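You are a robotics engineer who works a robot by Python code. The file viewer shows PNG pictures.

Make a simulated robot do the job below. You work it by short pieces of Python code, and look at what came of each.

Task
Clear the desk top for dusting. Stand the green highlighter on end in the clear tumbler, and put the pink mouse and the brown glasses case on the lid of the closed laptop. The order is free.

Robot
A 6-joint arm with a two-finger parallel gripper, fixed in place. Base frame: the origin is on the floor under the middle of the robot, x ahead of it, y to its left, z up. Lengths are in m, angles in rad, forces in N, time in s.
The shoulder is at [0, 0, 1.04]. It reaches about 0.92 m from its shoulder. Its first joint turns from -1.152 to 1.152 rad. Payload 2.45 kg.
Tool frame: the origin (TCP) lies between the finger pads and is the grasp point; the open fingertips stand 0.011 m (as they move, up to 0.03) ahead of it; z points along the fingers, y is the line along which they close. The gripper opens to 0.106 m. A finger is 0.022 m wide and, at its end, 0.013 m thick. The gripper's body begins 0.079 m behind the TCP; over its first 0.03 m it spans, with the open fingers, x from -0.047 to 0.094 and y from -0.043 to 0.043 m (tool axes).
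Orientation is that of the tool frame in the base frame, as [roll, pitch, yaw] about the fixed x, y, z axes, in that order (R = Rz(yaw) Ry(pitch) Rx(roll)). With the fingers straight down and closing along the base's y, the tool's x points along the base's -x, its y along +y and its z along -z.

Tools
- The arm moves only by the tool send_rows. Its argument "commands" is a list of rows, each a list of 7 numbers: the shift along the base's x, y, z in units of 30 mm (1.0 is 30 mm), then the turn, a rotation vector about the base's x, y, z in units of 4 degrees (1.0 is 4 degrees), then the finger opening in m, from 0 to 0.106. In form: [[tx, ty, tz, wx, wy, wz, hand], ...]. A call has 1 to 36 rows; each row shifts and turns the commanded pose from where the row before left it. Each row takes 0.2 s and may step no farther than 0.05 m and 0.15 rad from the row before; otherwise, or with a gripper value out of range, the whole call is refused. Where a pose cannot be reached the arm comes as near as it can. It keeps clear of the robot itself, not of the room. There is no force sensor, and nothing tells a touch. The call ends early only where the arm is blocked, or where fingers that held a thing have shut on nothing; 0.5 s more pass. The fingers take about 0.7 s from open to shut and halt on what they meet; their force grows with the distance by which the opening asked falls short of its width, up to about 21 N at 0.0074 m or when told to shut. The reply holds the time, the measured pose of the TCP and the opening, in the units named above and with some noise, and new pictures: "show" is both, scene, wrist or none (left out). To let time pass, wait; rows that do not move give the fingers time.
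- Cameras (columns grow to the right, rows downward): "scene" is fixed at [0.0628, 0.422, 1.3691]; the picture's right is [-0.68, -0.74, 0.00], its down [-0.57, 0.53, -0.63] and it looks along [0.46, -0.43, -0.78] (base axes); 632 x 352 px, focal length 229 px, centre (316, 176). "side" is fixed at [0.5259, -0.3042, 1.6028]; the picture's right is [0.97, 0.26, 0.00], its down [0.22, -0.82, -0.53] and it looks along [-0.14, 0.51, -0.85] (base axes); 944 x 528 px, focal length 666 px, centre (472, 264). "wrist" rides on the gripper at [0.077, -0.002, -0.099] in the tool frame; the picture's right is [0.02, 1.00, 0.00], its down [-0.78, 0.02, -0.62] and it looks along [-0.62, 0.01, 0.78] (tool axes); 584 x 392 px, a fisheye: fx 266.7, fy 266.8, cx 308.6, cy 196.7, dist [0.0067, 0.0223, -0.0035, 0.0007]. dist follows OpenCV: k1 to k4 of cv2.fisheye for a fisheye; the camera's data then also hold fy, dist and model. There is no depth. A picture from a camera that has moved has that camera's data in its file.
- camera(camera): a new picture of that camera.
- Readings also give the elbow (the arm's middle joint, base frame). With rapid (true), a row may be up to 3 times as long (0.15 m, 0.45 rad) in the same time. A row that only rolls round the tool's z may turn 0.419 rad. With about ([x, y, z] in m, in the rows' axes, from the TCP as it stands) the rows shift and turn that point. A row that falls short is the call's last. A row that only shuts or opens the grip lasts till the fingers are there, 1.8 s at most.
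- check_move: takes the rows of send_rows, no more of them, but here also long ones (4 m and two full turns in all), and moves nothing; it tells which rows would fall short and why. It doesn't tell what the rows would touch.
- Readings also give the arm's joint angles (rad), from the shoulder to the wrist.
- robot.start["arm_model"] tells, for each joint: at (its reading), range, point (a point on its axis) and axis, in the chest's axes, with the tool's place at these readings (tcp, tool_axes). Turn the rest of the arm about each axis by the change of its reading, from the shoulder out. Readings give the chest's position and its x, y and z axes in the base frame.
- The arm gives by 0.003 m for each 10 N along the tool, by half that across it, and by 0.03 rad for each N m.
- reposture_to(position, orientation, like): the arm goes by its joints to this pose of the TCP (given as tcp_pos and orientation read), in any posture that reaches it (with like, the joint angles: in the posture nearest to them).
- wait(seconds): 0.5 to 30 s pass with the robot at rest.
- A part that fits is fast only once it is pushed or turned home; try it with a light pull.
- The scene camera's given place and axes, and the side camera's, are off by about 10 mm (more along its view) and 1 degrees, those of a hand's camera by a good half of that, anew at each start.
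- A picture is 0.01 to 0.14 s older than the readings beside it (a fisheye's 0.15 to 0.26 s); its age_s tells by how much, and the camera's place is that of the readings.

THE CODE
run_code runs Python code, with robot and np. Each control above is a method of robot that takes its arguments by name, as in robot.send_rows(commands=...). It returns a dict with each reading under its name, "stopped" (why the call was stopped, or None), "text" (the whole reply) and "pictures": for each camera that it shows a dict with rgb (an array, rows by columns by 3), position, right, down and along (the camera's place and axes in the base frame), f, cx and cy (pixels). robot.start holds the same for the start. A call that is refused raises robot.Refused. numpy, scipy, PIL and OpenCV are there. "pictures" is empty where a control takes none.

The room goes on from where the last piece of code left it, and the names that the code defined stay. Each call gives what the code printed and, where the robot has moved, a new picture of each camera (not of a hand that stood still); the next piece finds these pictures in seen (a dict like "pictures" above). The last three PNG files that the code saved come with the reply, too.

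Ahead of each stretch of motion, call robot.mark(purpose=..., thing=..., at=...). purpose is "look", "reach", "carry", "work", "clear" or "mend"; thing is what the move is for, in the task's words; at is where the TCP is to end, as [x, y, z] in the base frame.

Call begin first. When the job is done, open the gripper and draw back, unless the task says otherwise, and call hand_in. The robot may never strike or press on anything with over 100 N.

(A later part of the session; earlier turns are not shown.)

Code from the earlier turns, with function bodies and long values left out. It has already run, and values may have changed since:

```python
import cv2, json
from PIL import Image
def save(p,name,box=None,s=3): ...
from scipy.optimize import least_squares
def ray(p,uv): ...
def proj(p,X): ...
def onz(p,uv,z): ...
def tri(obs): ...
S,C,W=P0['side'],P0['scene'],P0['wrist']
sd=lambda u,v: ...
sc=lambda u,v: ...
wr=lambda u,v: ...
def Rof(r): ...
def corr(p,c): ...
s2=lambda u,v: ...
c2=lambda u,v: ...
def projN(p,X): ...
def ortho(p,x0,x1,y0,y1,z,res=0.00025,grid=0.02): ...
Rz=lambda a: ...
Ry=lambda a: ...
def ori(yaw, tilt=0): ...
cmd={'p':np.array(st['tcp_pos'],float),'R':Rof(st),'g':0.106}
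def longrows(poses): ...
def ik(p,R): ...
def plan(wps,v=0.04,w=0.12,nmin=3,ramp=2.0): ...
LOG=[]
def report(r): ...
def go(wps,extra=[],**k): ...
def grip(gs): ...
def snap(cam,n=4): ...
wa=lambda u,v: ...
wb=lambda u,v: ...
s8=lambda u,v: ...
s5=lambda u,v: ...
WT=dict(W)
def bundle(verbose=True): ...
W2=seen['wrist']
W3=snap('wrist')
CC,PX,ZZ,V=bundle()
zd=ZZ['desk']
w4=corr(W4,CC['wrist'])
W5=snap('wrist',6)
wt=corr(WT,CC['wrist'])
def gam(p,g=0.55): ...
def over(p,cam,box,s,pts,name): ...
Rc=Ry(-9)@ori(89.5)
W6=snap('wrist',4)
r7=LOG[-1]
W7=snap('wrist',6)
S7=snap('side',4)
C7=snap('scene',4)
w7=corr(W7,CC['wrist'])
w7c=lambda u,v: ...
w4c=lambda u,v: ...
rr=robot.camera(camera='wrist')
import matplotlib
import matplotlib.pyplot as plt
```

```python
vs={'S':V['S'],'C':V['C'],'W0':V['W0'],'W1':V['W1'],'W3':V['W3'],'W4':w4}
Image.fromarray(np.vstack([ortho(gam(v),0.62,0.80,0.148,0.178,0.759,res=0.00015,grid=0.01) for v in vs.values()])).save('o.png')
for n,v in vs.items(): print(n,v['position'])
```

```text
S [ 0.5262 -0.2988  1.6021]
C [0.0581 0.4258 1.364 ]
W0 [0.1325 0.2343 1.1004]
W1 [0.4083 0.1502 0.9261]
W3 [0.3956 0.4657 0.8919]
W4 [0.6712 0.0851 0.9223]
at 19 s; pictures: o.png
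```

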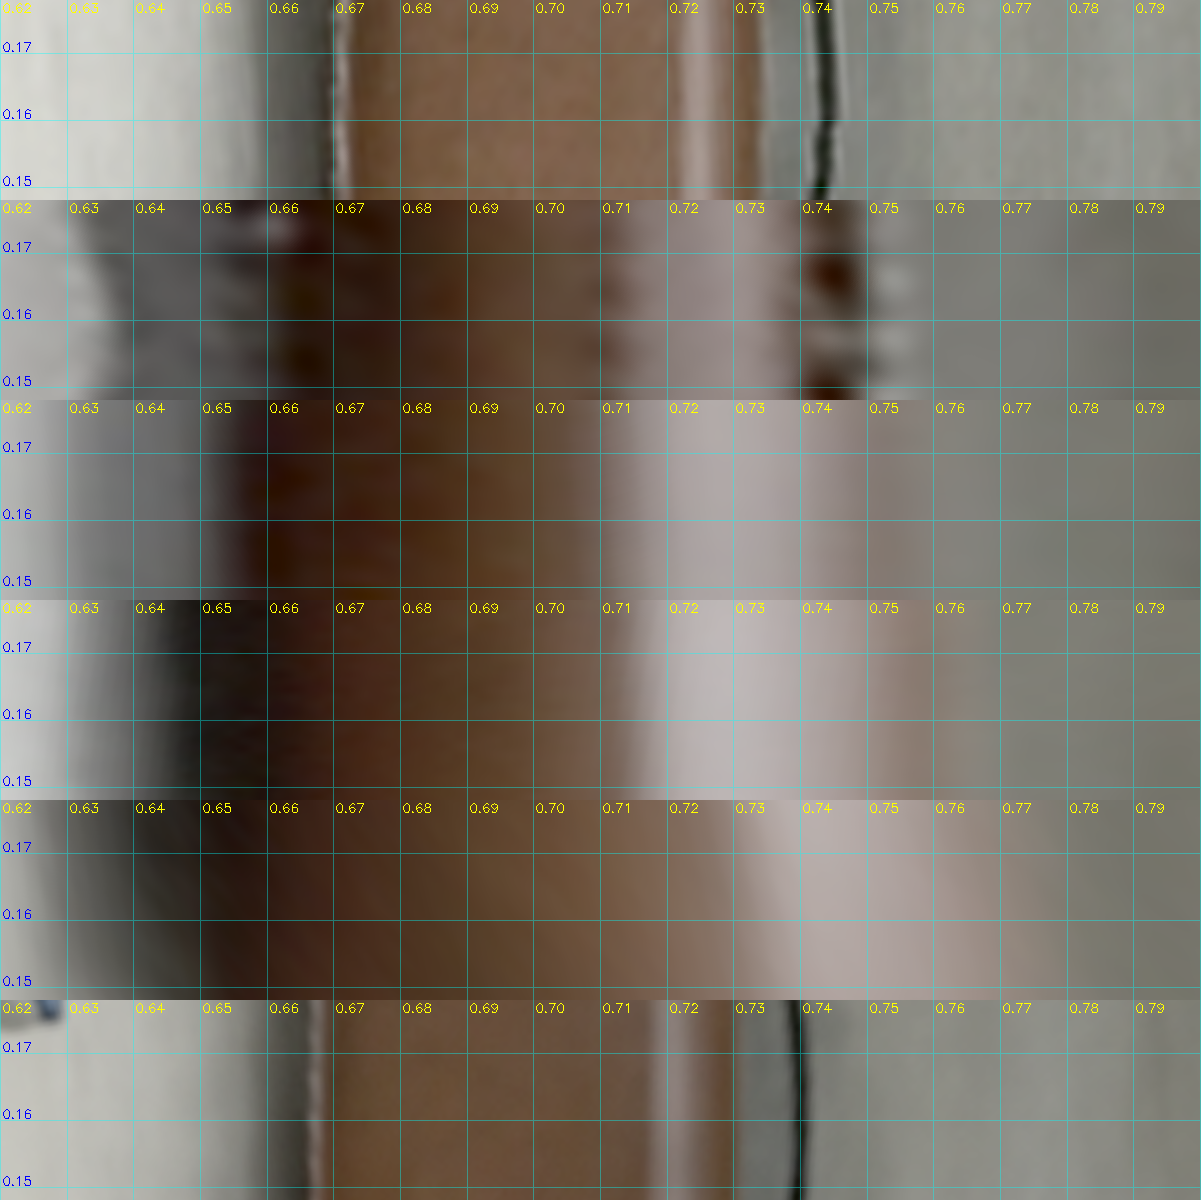

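```python
Rc=ori(92.6,-6)
g=np.array([0.6535,0.2015,0.7678])
print(ik(g,Rc),Rc[:,2])
wps=[((0.635,0.208,0.838),ori(92.3,-5),0.088),((0.6525,0.197,0.812),Rc,0.088,0.022),(g,Rc,0.088,0.016)]
rows,_=plan(wps,v=0.03); c=robot.check_move(commands=rows); print(c['text'])
if 'every row' in c['text']:
    robot.mark(purpose='mend',thing='brown glasses case',at=g.tolist())
    r=go(wps,v=0.03)
```

```text
{'w': array([0.655, 0.178, 0.993]), 'q1': np.float64(-0.265), 'q2': np.float64(1.406), 'q4': np.float64(1.921), 'q5': np.float64(0.102), 'q6': np.float64(1.548), 'd': np.float64(0.58)} [-0.0047  0.1044 -0.9945]
every row is in reach
10 rows
t 21.3 tcp [0.6535, 0.2015, 0.7665] cmd [0.6535 0.2015 0.7678] rot err [ 0.0011  0.0046 -0.0001] w 0.0882 stopped None [-0.265, 1.417, 0.0, 1.913, 0.105, 1.552, -1.353]
at 21 s; pictures: scene, wrist, side
```

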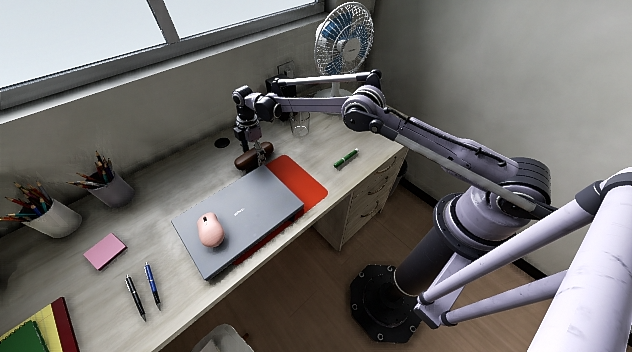

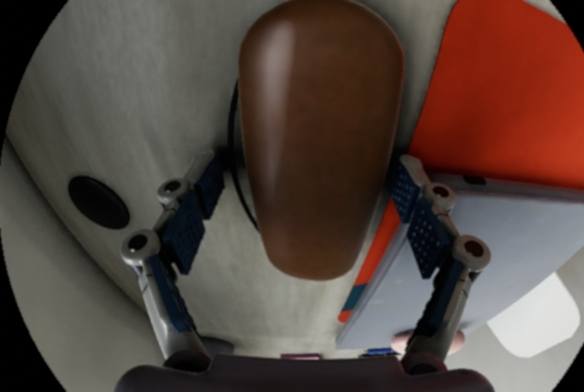

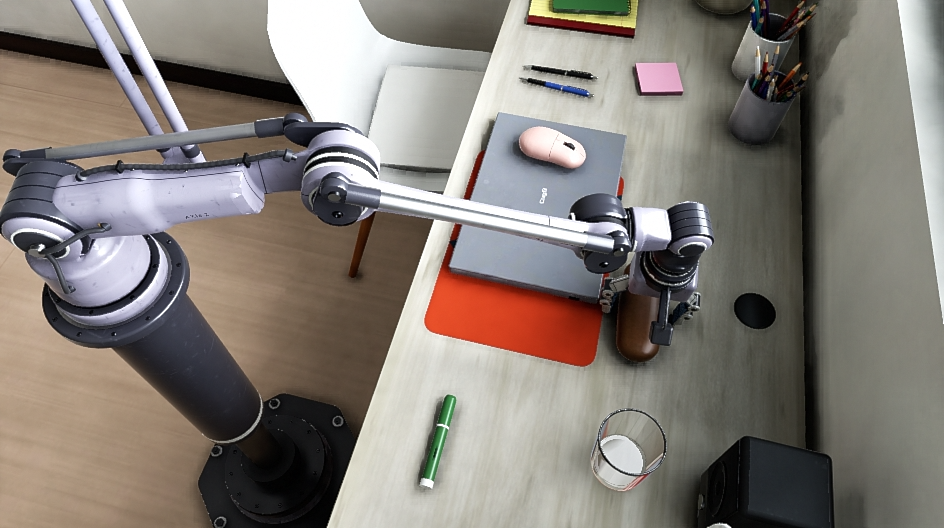

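```python
W8=snap('wrist',3)
robot.mark(purpose='mend',thing='brown glasses case',at=g.tolist())
r=grip([0.0665,0.0665])
W9=snap('wrist',4)
over(gam(W9),wt,(180,60,440,300),5,[[a*0.011,b*0.0365,z] for a in(-1,0,1) for b in(-1,1) for z in (0.025,0.02,0.015,0.01,0.005,0)],'wrist.png')
```

```text
t 22.3 tcp [0.6539, 0.2012, 0.7673] cmd [0.6535 0.2015 0.7678] rot err [0.0012 0.0016 0.0036] w 0.0704 stopped None [-0.265, 1.412, 0.0, 1.915, 0.105, 1.55, -1.353]
at 22 s; pictures: scene, wrist, side, wrist.png
```

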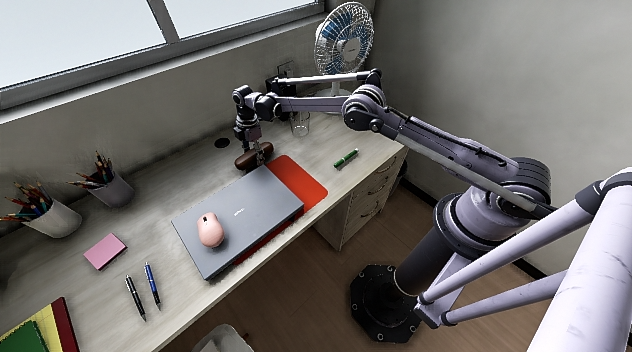

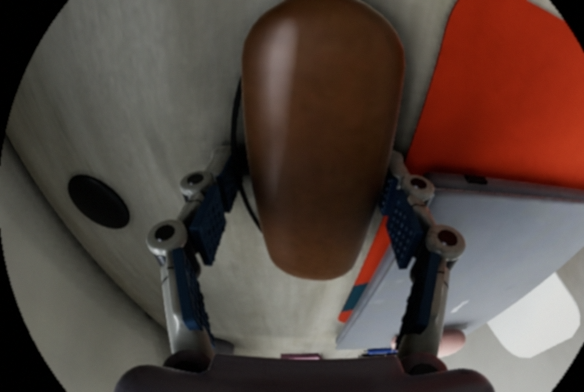

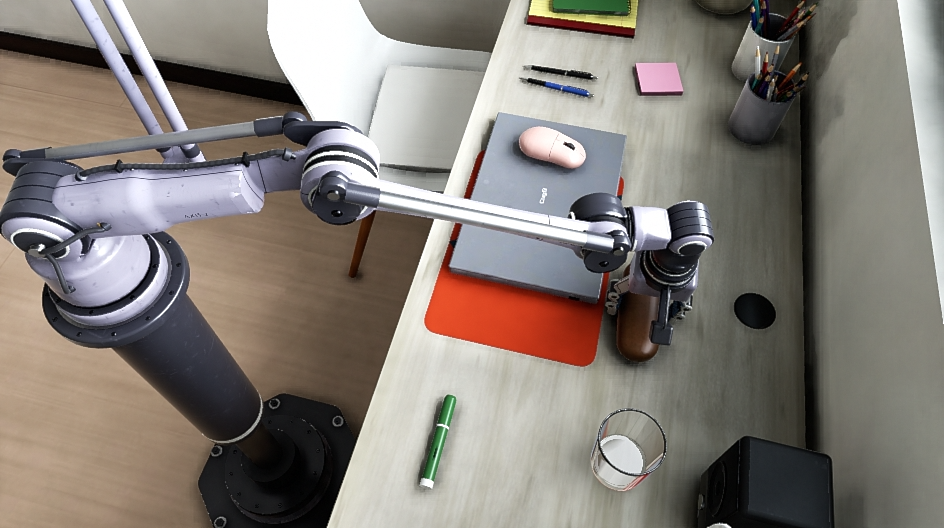

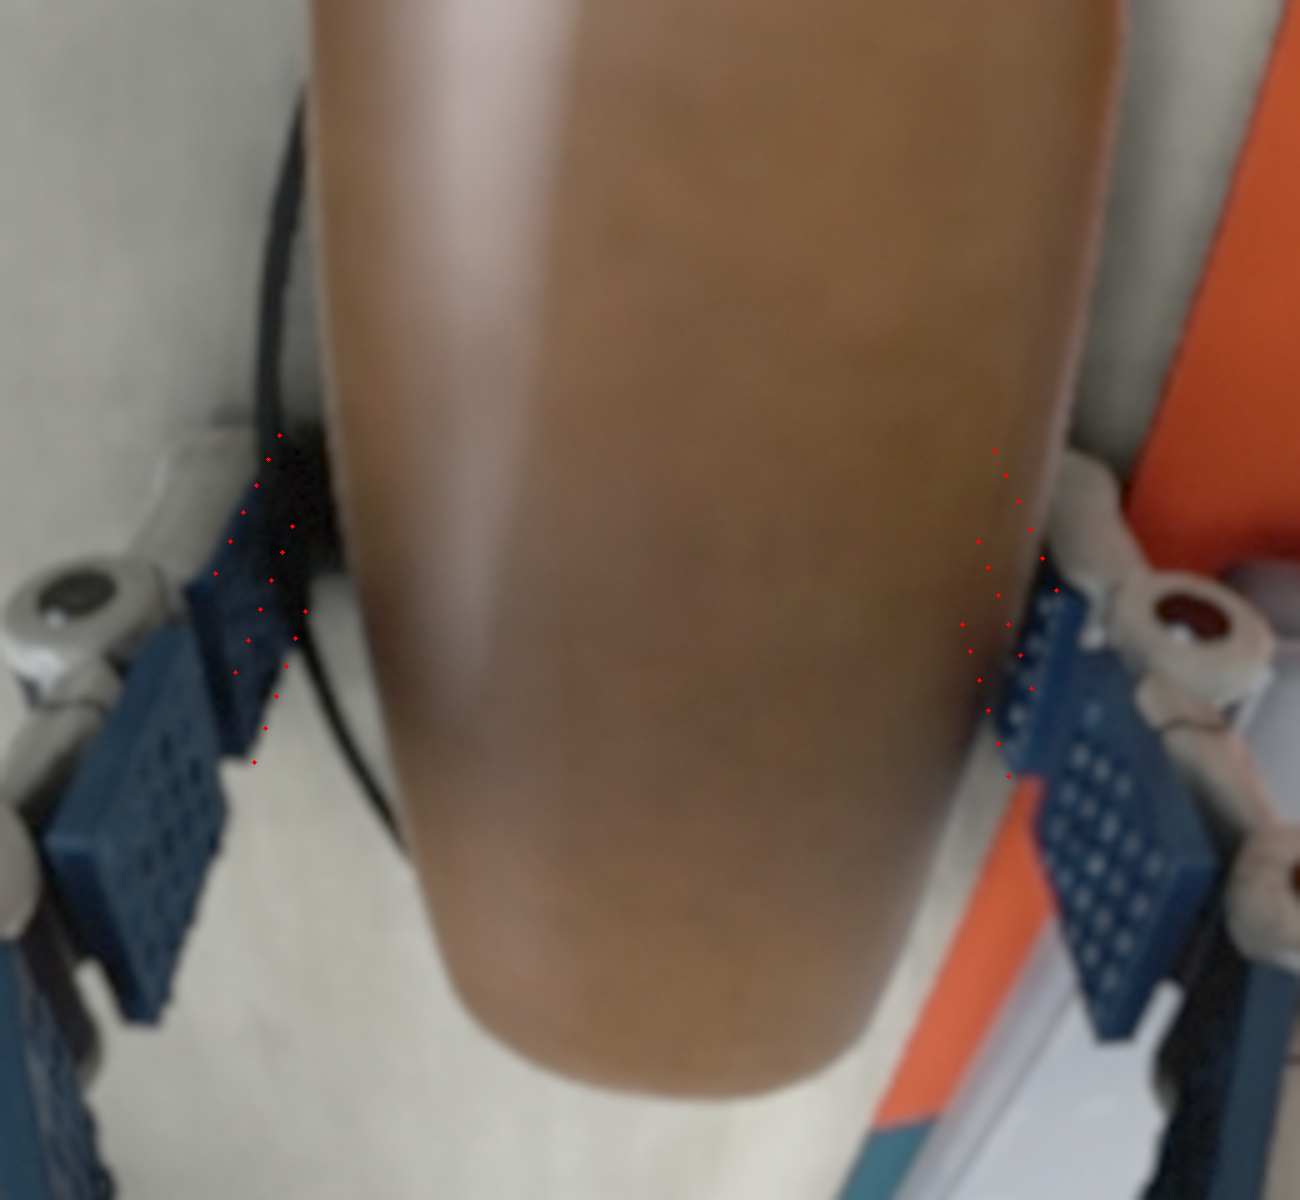

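```python
def wtool(Wx):
    q=dict(wt); q['rgb']=gam(Wx)['rgb']; return q
Image.fromarray(np.hstack([ortho(wtool(Wx),-0.03,0.03,-0.05,0.05,z,res=0.00015,grid=0.01) for Wx,z in [(W5,0.018),(W6,0.012),(W8,0.007),(W9,0.007)]])).save('o.png')
# re-locate the stale wrist view from the laptop's corners
ob={'lap+-':w7c(942,186),'lap++':w7c(965,1241),'grommet':w7c(170,439)}
def sh(p,d):
    q=dict(p); q['position']=p['position']+d; return q
s=least_squares(lambda d:np.concatenate([proj(sh(w7,d),PX[n])-uv for n,uv in ob.items()]),np.zeros(3)); print(s.x,s.fun)
w7s=sh(w7,s.x); w8=corr(W8,CC['wrist'])
vs2={'S':corr(S7,CC['side']),'W7':w7s,'W8':w8}
Image.fromarray(np.vstack([ortho(gam(v),0.57,0.72,0.185,0.225,0.759,res=0.00015,grid=0.01) for v in vs2.values()])).save('o2.png')
for n,v in vs2.items(): print(n,v['position'])
```

```text
[ 0.0101 -0.0037  0.0012] [ 0.7626  0.0389 -0.766  -1.0953 -0.923   0.6457]
S [ 0.5262 -0.2988  1.6021]
W7 [0.5543 0.1823 0.9373]
W8 [0.6574 0.1185 0.8519]
at 22 s; pictures: o.png, o2.png
```

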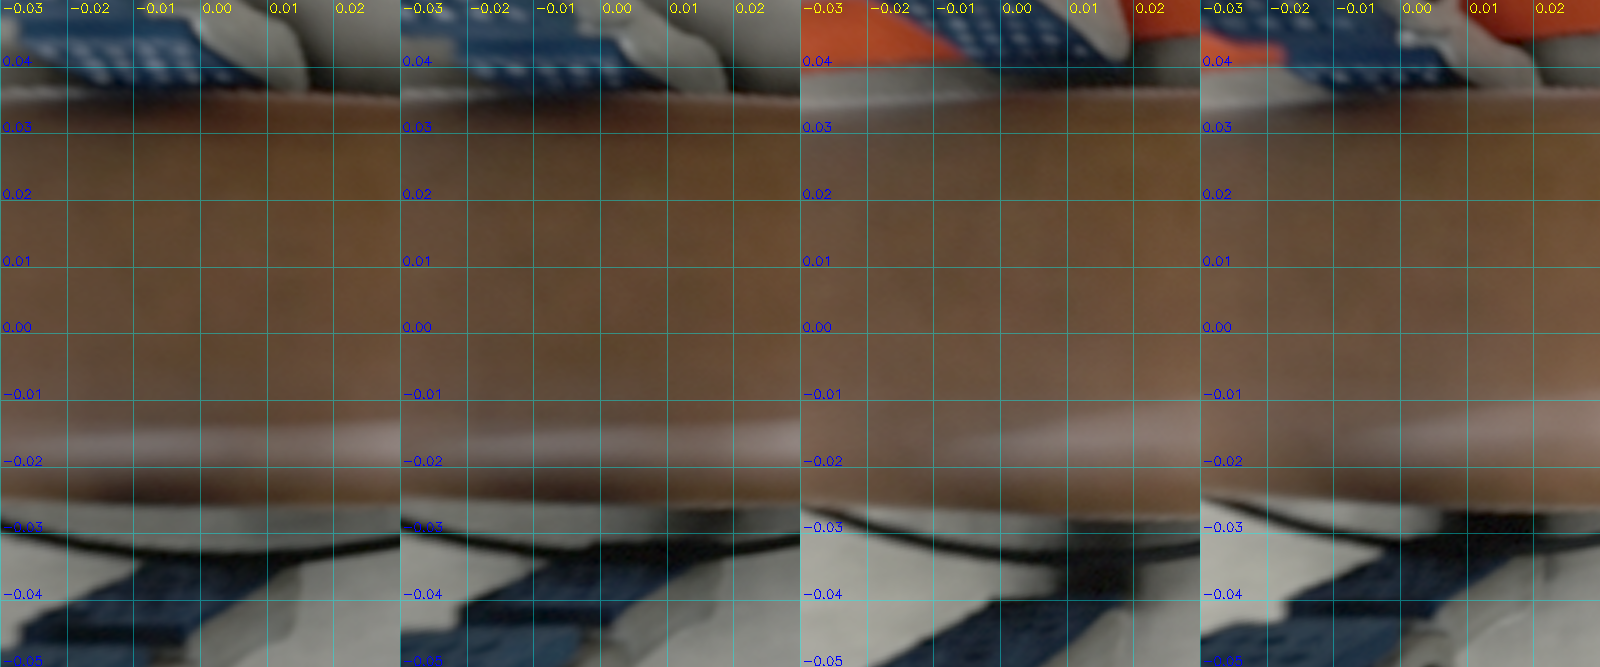

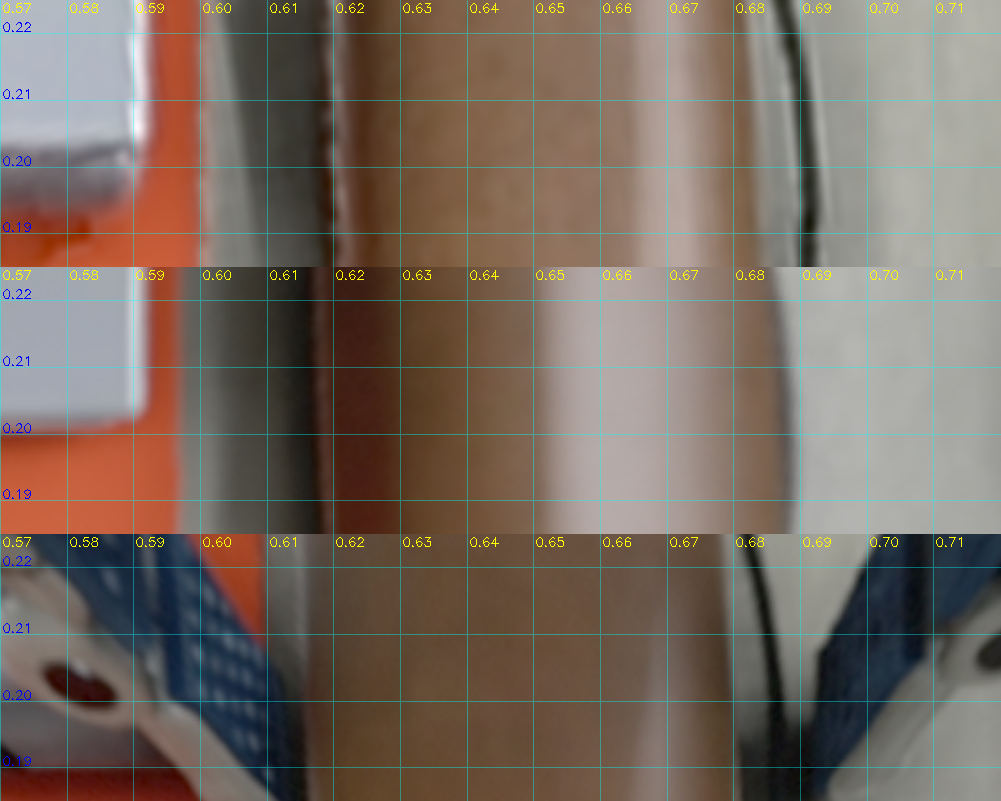

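```python
# outline data: (pose, camera xz, plane z, left edge, right edge, strap centre, sigma, free offset sigma)
D=[(0,(.5262,1.6021),.759,.6703,.7345,.7437,.0005,.002),(0,(.0581,1.364),.759,.661,.742,.7455,.0015,.003),(0,(.1325,1.1004),.759,.654,.757,None,.002,.003),(0,(.4083,.9261),.759,.645,.763,None,.002,.002),(0,(.6712,.9223),.759,.6668,.731,.7402,.0004,.003),
(1,(.5262,1.6021),.759,.6198,.6835,.6912,.0005,.002),(1,(.5543,.9373),.759,.6172,.6872,.6882,.0005,.002),(1,(.6574,.8519),.759,.616,.680,.6863,.0004,.003)]
ph=np.linspace(0,2*np.pi,1441)
def shape(a,b,n): return np.stack([a*np.sign(np.cos(ph))*abs(np.cos(ph))**(2/n),b*np.sign(np.sin(ph))*abs(np.sin(ph))**(2/n)],1)
def rot2(t): return np.array([[np.cos(t),-np.sin(t)],[np.sin(t),np.cos(t)]])
def f(x):
    a,b,n,ds,zs=x[:5]; P=x[5:11].reshape(2,3); off=x[11:]; B=shape(a,b,n); r=[]
    for (k,c,z,l,rr,s_,sg,so),o in zip(D,off):
        Q=B@rot2(P[k,2]).T+P[k,:2]; T=rot2(P[k,2])@[ds,zs]+P[k,:2]
        pr=lambda Q:c[0]+(Q[...,0]-c[0])*(z-c[1])/(Q[...,1]-c[1])+o
        u=pr(Q); r+=[(u.min()-l)/sg,(u.max()-rr)/sg,o/so]
        if s_: r.append((pr(T)-s_)/sg)
    for k in range(2): r.append(((B@rot2(P[k,2]).T)[:,1].min()+P[k,1]-0.738)/0.001)
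    r+=[zs/0.005,(n-2.6)/1]
    return np.array(r)
s=least_squares(f,np.r_[.031,.021,2.6,.041,0,.702,.76,0,.651,.76,-.1,np.zeros(len(D))],x_scale='jac')
sig=np.sqrt(np.diag(np.linalg.pinv(s.jac.T@s.jac,rcond=1e-18))); print(s.cost,s.x,sig,sep='\n')
a,b,n,ds,zs=s.x[:5]; B=np.vstack([shape(a,b,n),[[ds+0.001,zs]]])
for t in range(-30,31,5):
    Q=B@rot2(np.radians(t)).T; i,j=Q[:,0].argmin(),Q[:,0].argmax(); print(t,round(np.ptp(Q[:,0]),4),'wedge',round(np.degrees(np.arctan2(*(Q[j]-Q[i])[::-1])),1),'strap h',round(Q[-1,1]-Q[:,1].min(),4),'centre h',round(-Q[:,1].min(),4))
print(np.degrees(s.x[[7,10]]))
ga=lambda p,b:np.array(p['rgb'],np.float32)[b[1]:b[3],b[0]:b[2]].mean(2).astype(np.float64)
print('mouse shift in grip',cv2.phaseCorrelate(ga(W2,(284,212,324,244)),ga(W3,(284,212,324,244)),cv2.createHanningWindow((40,32),cv2.CV_64F)))
```

```text
11.619541162043655
[ 0.0314  0.0199  2.176   0.0399 -0.0076  0.6998  0.7594  0.2972  0.6511
  0.7582  0.104   0.0022  0.      0.0018 -0.0018 -0.0023  0.0005 -0.0002
 -0.0035]
[0.0002 0.0019 0.4324 0.0005 0.0026 0.0016 0.0012 0.0627 0.0013 0.0016
 0.0494 0.0014 0.0014 0.0018 0.0016 0.0014 0.0013 0.0013 0.0013]
-30 0.0611 wedge -29.7 strap h 0.0 centre h 0.027
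-25 0.0639 wedge -25.6 strap h 0.0 centre h 0.0241
-20 0.0664 wedge -21.6 strap h 0.001 centre h 0.0221
-15 0.0685 wedge -17.6 strap h 0.0034 centre h 0.0212
-10 0.0702 wedge -13.6 strap h 0.006 centre h 0.0206
-5 0.0715 wedge -9.6 strap h 0.009 centre h 0.0201
0 0.0723 wedge -6.0 strap h 0.0123 centre h 0.0199
5 0.0728 wedge -2.3 strap h 0.0161 centre h 0.0201
10 0.0728 wedge 1.6 strap h 0.0202 centre h 0.0206
15 0.0724 wedge 5.6 strap h 0.0245 centre h 0.0212
20 0.0716 wedge 9.6 strap h 0.0289 centre h 0.0221
25 0.0703 wedge 13.6 strap h 0.0334 centre h 0.023
30 0.0686 wedge 17.6 strap h 0.0379 centre h 0.024
[17.0269  5.959 ]
mouse shift in grip ((-0.06264881287101787, 0.26172007567959277), 0.9924568118391603)
at 22 s; pictures: none, as the robot has not moved
```

```python
robot.mark(purpose='carry',thing='brown glasses case',at=[0.505,0.308,0.7905])
r=go([(g+[-0.0003,0,0.011],Rc,0.0665)],v=0.01)
W10=snap('wrist',4)
Image.fromarray(np.hstack([ortho(wtool(Wx),-0.09,0.09,-0.05,0.05,0.01,res=0.00025,grid=0.01) for Wx in [W9,W10]])).save('o.png')
d=np.clip(128+4*(gam(W10)['rgb']-gam(W9)['rgb']),0,255); save({'rgb':d},'d.png',(150,0,480,320),3)
```

```text
4 rows
t 23.6 tcp [0.6538, 0.2025, 0.7784] cmd [0.6532 0.2015 0.7788] rot err [ 0.0012  0.0026 -0.0013] w 0.0704 stopped None [-0.265, 1.386, 0.0, 1.904, 0.105, 1.55, -1.353]
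at 24 s; pictures: scene, wrist, side, o.png, d.png
```

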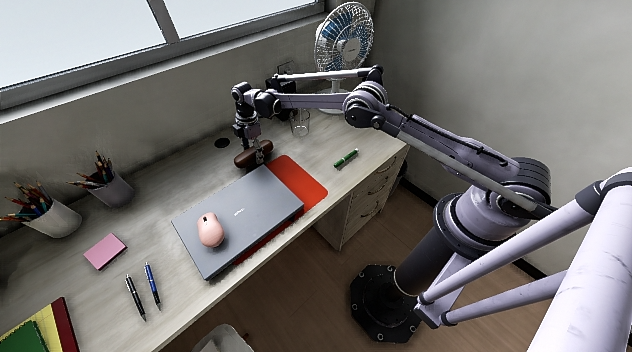

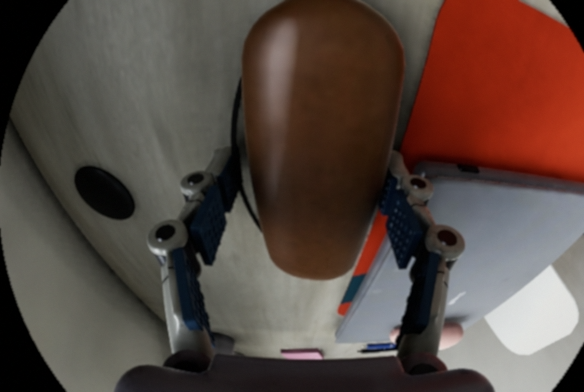

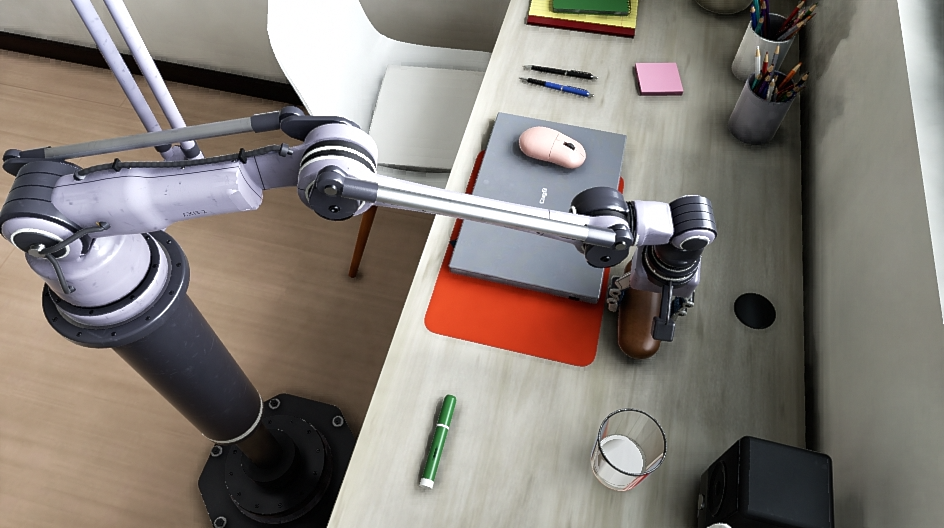

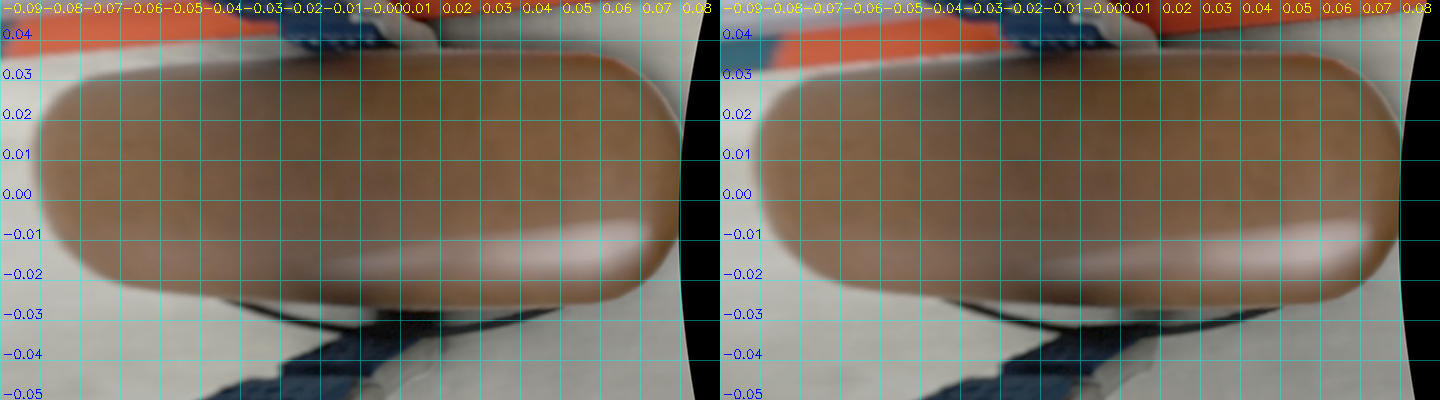

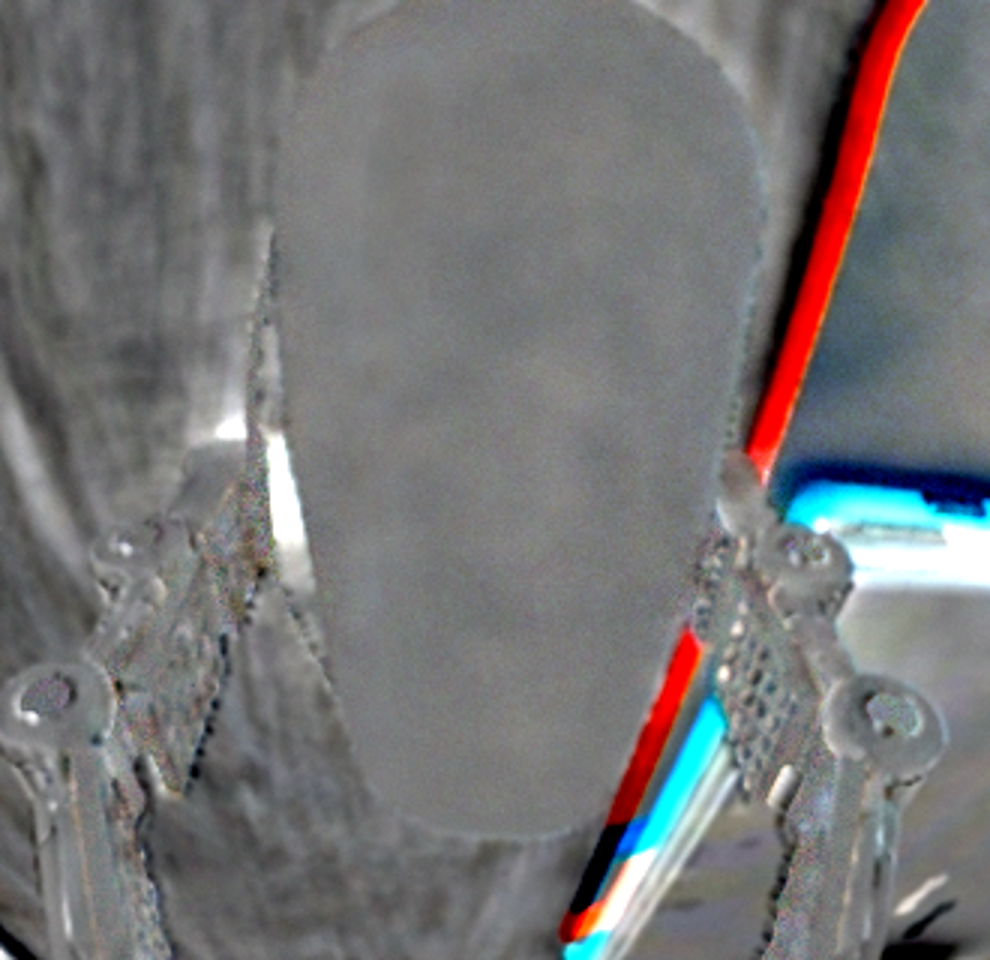

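```python
robot.mark(purpose='carry',thing='brown glasses case',at=[0.50,0.309,0.7905])
r=go([((0.649,0.205,0.806),Rc,0.0665,0.018),((0.615,0.228,0.816),Rc,0.0665),((0.525,0.292,0.815),Rc,0.0665),((0.502,0.308,0.804),Rc,0.0665,0.02),((0.50,0.309,0.7905),Rc,0.0665,0.01)],v=0.028)
```

```text
12 rows
t 26.2 tcp [0.5002, 0.3104, 0.7912] cmd [0.5    0.309  0.7905] rot err [ 0.0012  0.0016 -0.0014] w 0.0704 stopped None [-0.518, 1.0, 0.0, 2.302, 0.096, 1.524, -1.1]
at 26 s; pictures: scene, wrist, side
```

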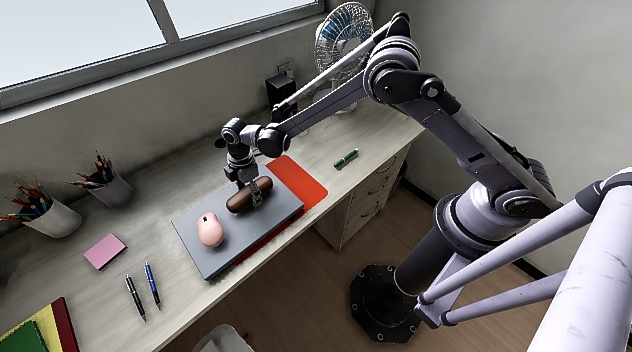

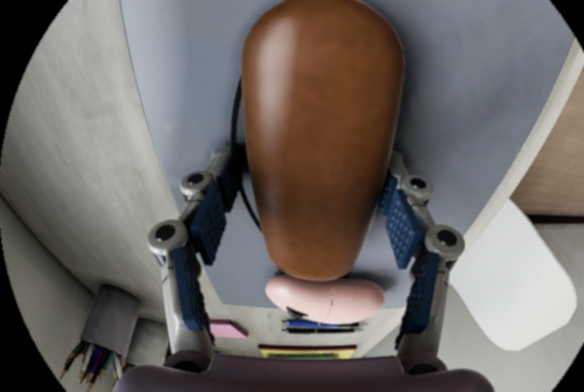

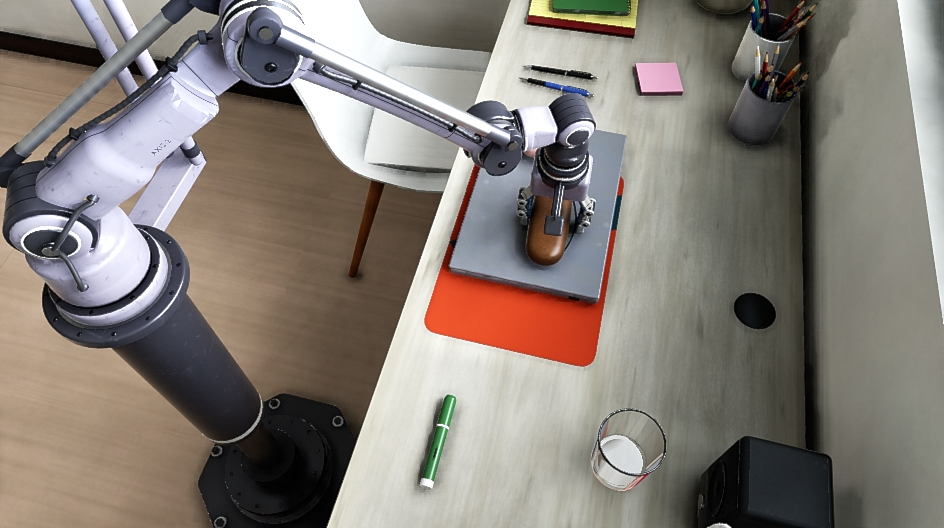

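```python
C11=snap('scene',6); S11=snap('side',4); c11=corr(C11,CC['scene']); s11=corr(S11,CC['side'])
Image.fromarray(np.hstack([ortho(v,0.39,0.46,-0.14,0.04,zd+0.008,res=0.0002,grid=0.01) for v in [s11,V['W1'],c11]])).save('o.png')
Image.fromarray(np.hstack([ortho(gam(v,0.7),0.59,0.71,-0.09,0.04,0.828,res=0.00025,grid=0.01) for v in [s11,V['W0'],c11]])).save('o2.png')
save(gam(C11,0.7),'scene.png',(260,70,380,180),10)
```

```text
at 26 s; pictures: o.png, o2.png, scene.png
```

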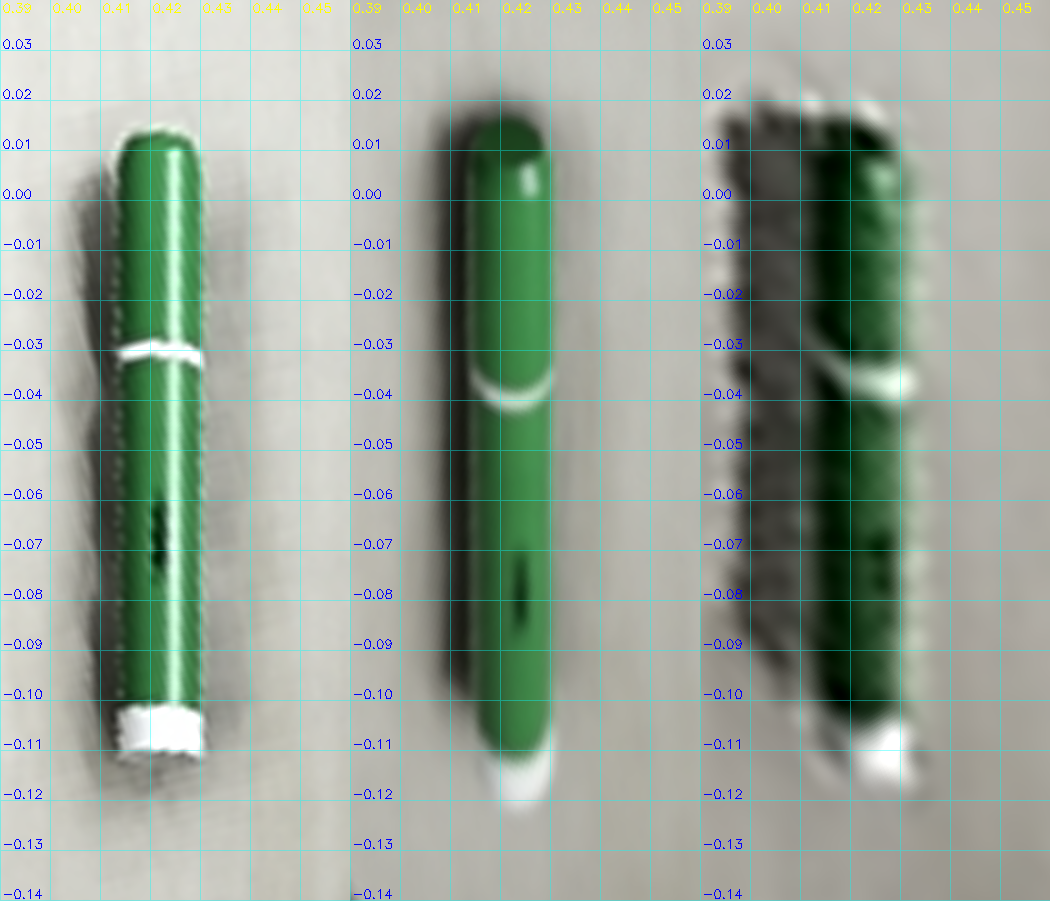

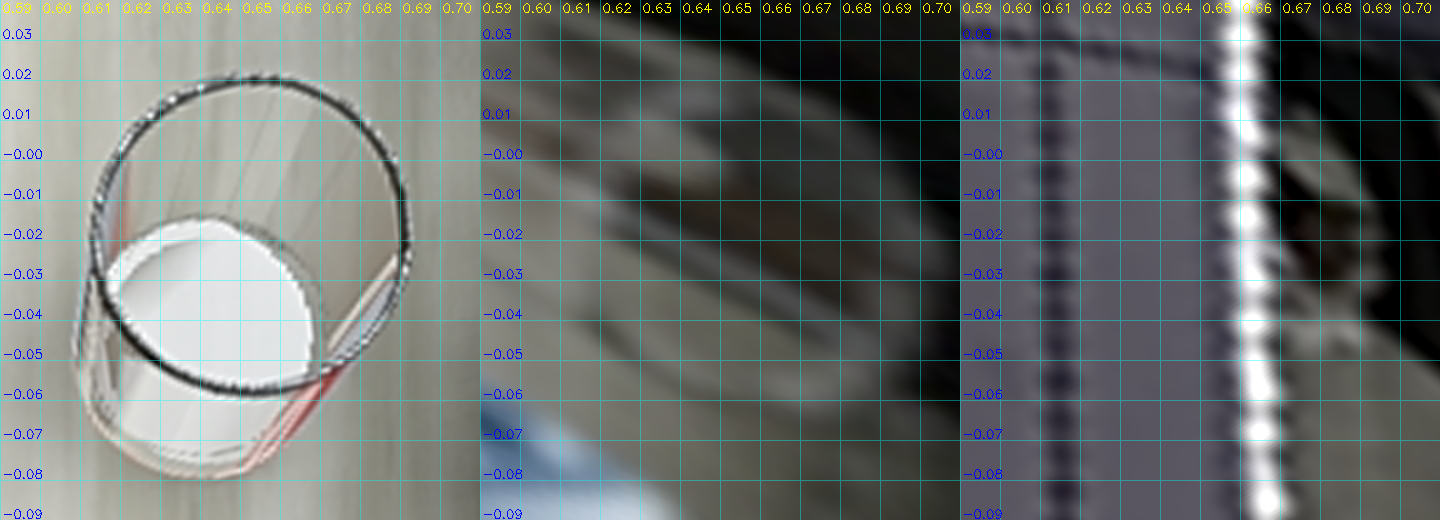

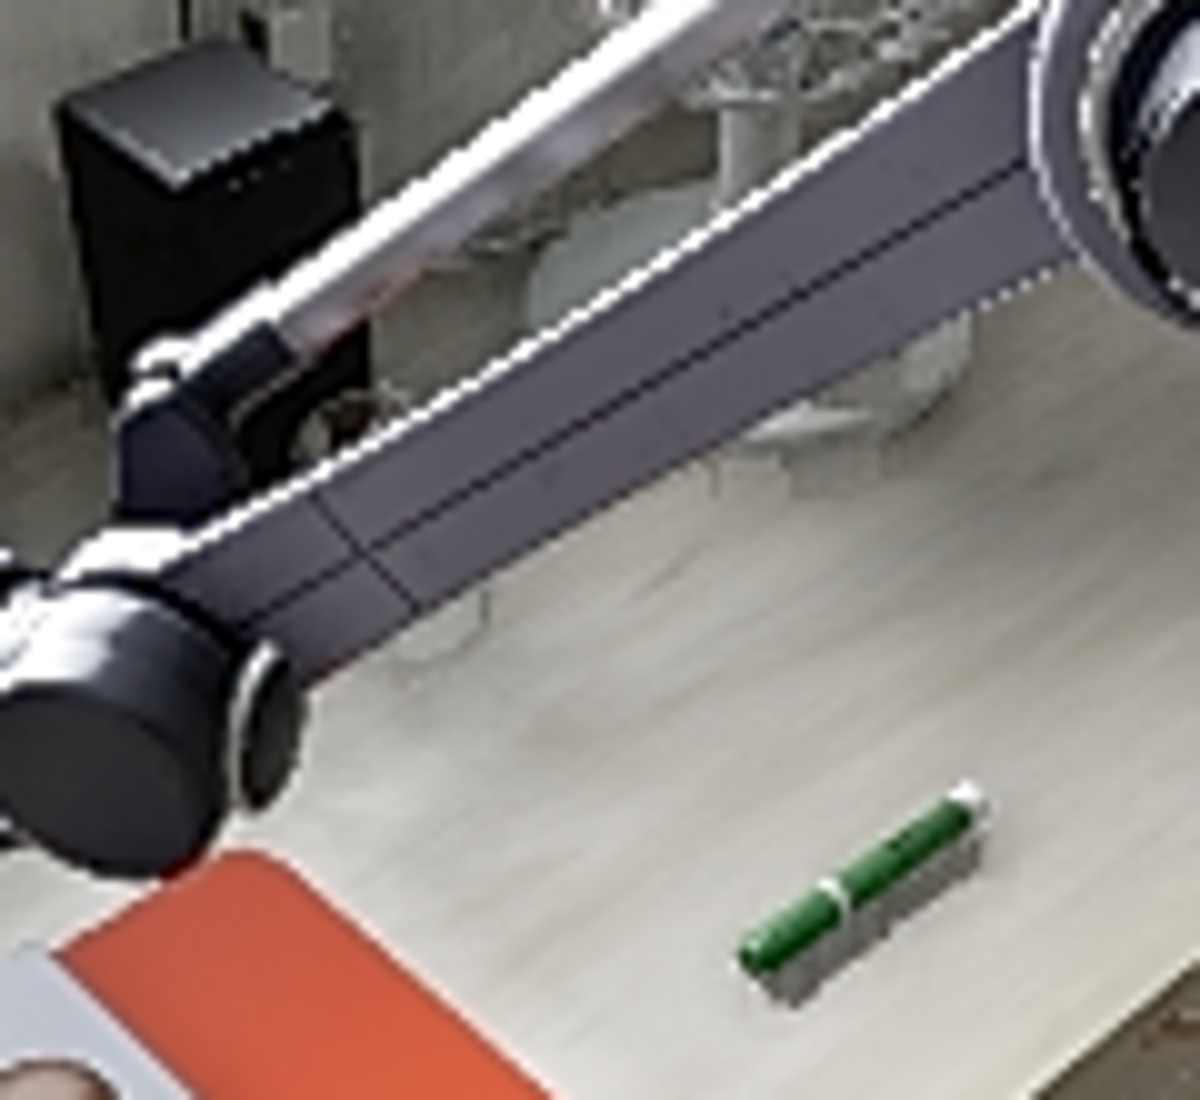

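```python
Rh=ori(90,35)
wps=[((0.50,0.298,0.835),ori(92.5,-5),0.09,0.026),((0.487,0.24,0.868),ori(92,3),0.085),((0.43,0.06,0.848),ori(90.3,31),0.05),((0.421,0.014,0.812),Rh,0.045,0.028)]
print(ik((0.421,0.0025,0.77),Rh))
robot.mark(purpose='clear',thing='brown glasses case',at=cmd['p'].tolist())
grip([0.09])
robot.mark(purpose='reach',thing='green highlighter',at=[0.421,0.014,0.812])
r=go(wps,v=0.042)
```

```text
{'w': array([0.421, 0.132, 0.955]), 'q1': np.float64(-0.304), 'q2': np.float64(0.924), 'q4': np.float64(2.816), 'q5': np.float64(-0.589), 'q6': np.float64(1.743), 'd': np.float64(0.352)}
t 26.8 tcp [0.4992, 0.31, 0.7909] cmd [0.5    0.309  0.7905] rot err [ 0.0012  0.0016 -0.0014] w 0.0903 stopped None [-0.518, 1.004, 0.0, 2.302, 0.096, 1.525, -1.1]
13 rows
t 30.0 tcp [0.42, 0.0148, 0.8111] cmd [0.421 0.014 0.812] rot err [-0.0021  0.0046  0.0006] w 0.0441 stopped None [-0.332, 0.799, 0.0, 2.707, -0.585, 1.763, -1.299]
at 30 s; pictures: scene, wrist, side
```

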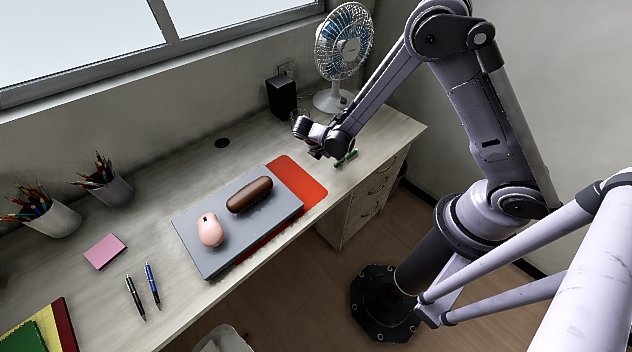

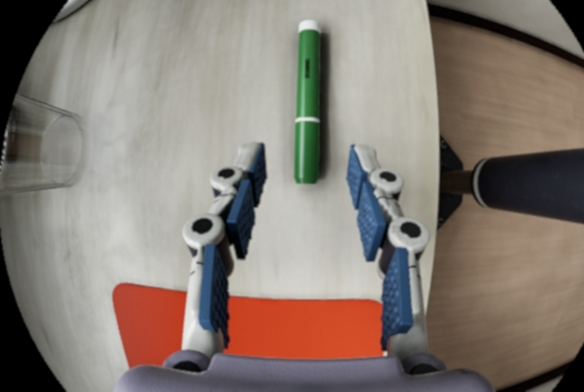

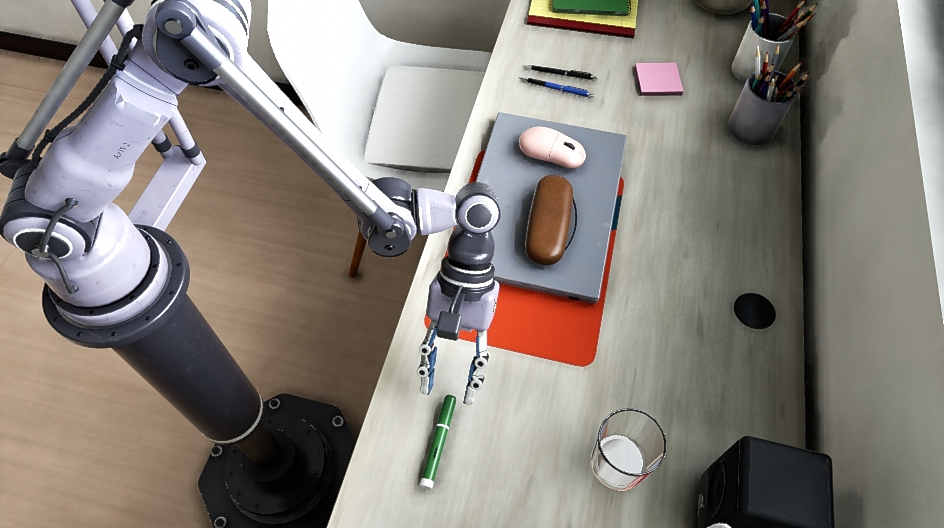

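```python
W12=snap('wrist',5); r12=LOG[-1]; w12=corr(W12,CC['wrist']); S12=snap('side',3)
Image.fromarray(np.hstack([ortho(v,0.39,0.46,-0.14,0.12,zd+0.008,res=0.0002,grid=0.01) for v in [s11,w12]])).save('o.png')
save(W12,'wrist.png',(200,0,440,280),5)
save(W12,'wrist2.png',(0,70,130,220),8)
```

```text
at 30 s; pictures: o.png, wrist.png, wrist2.png
```

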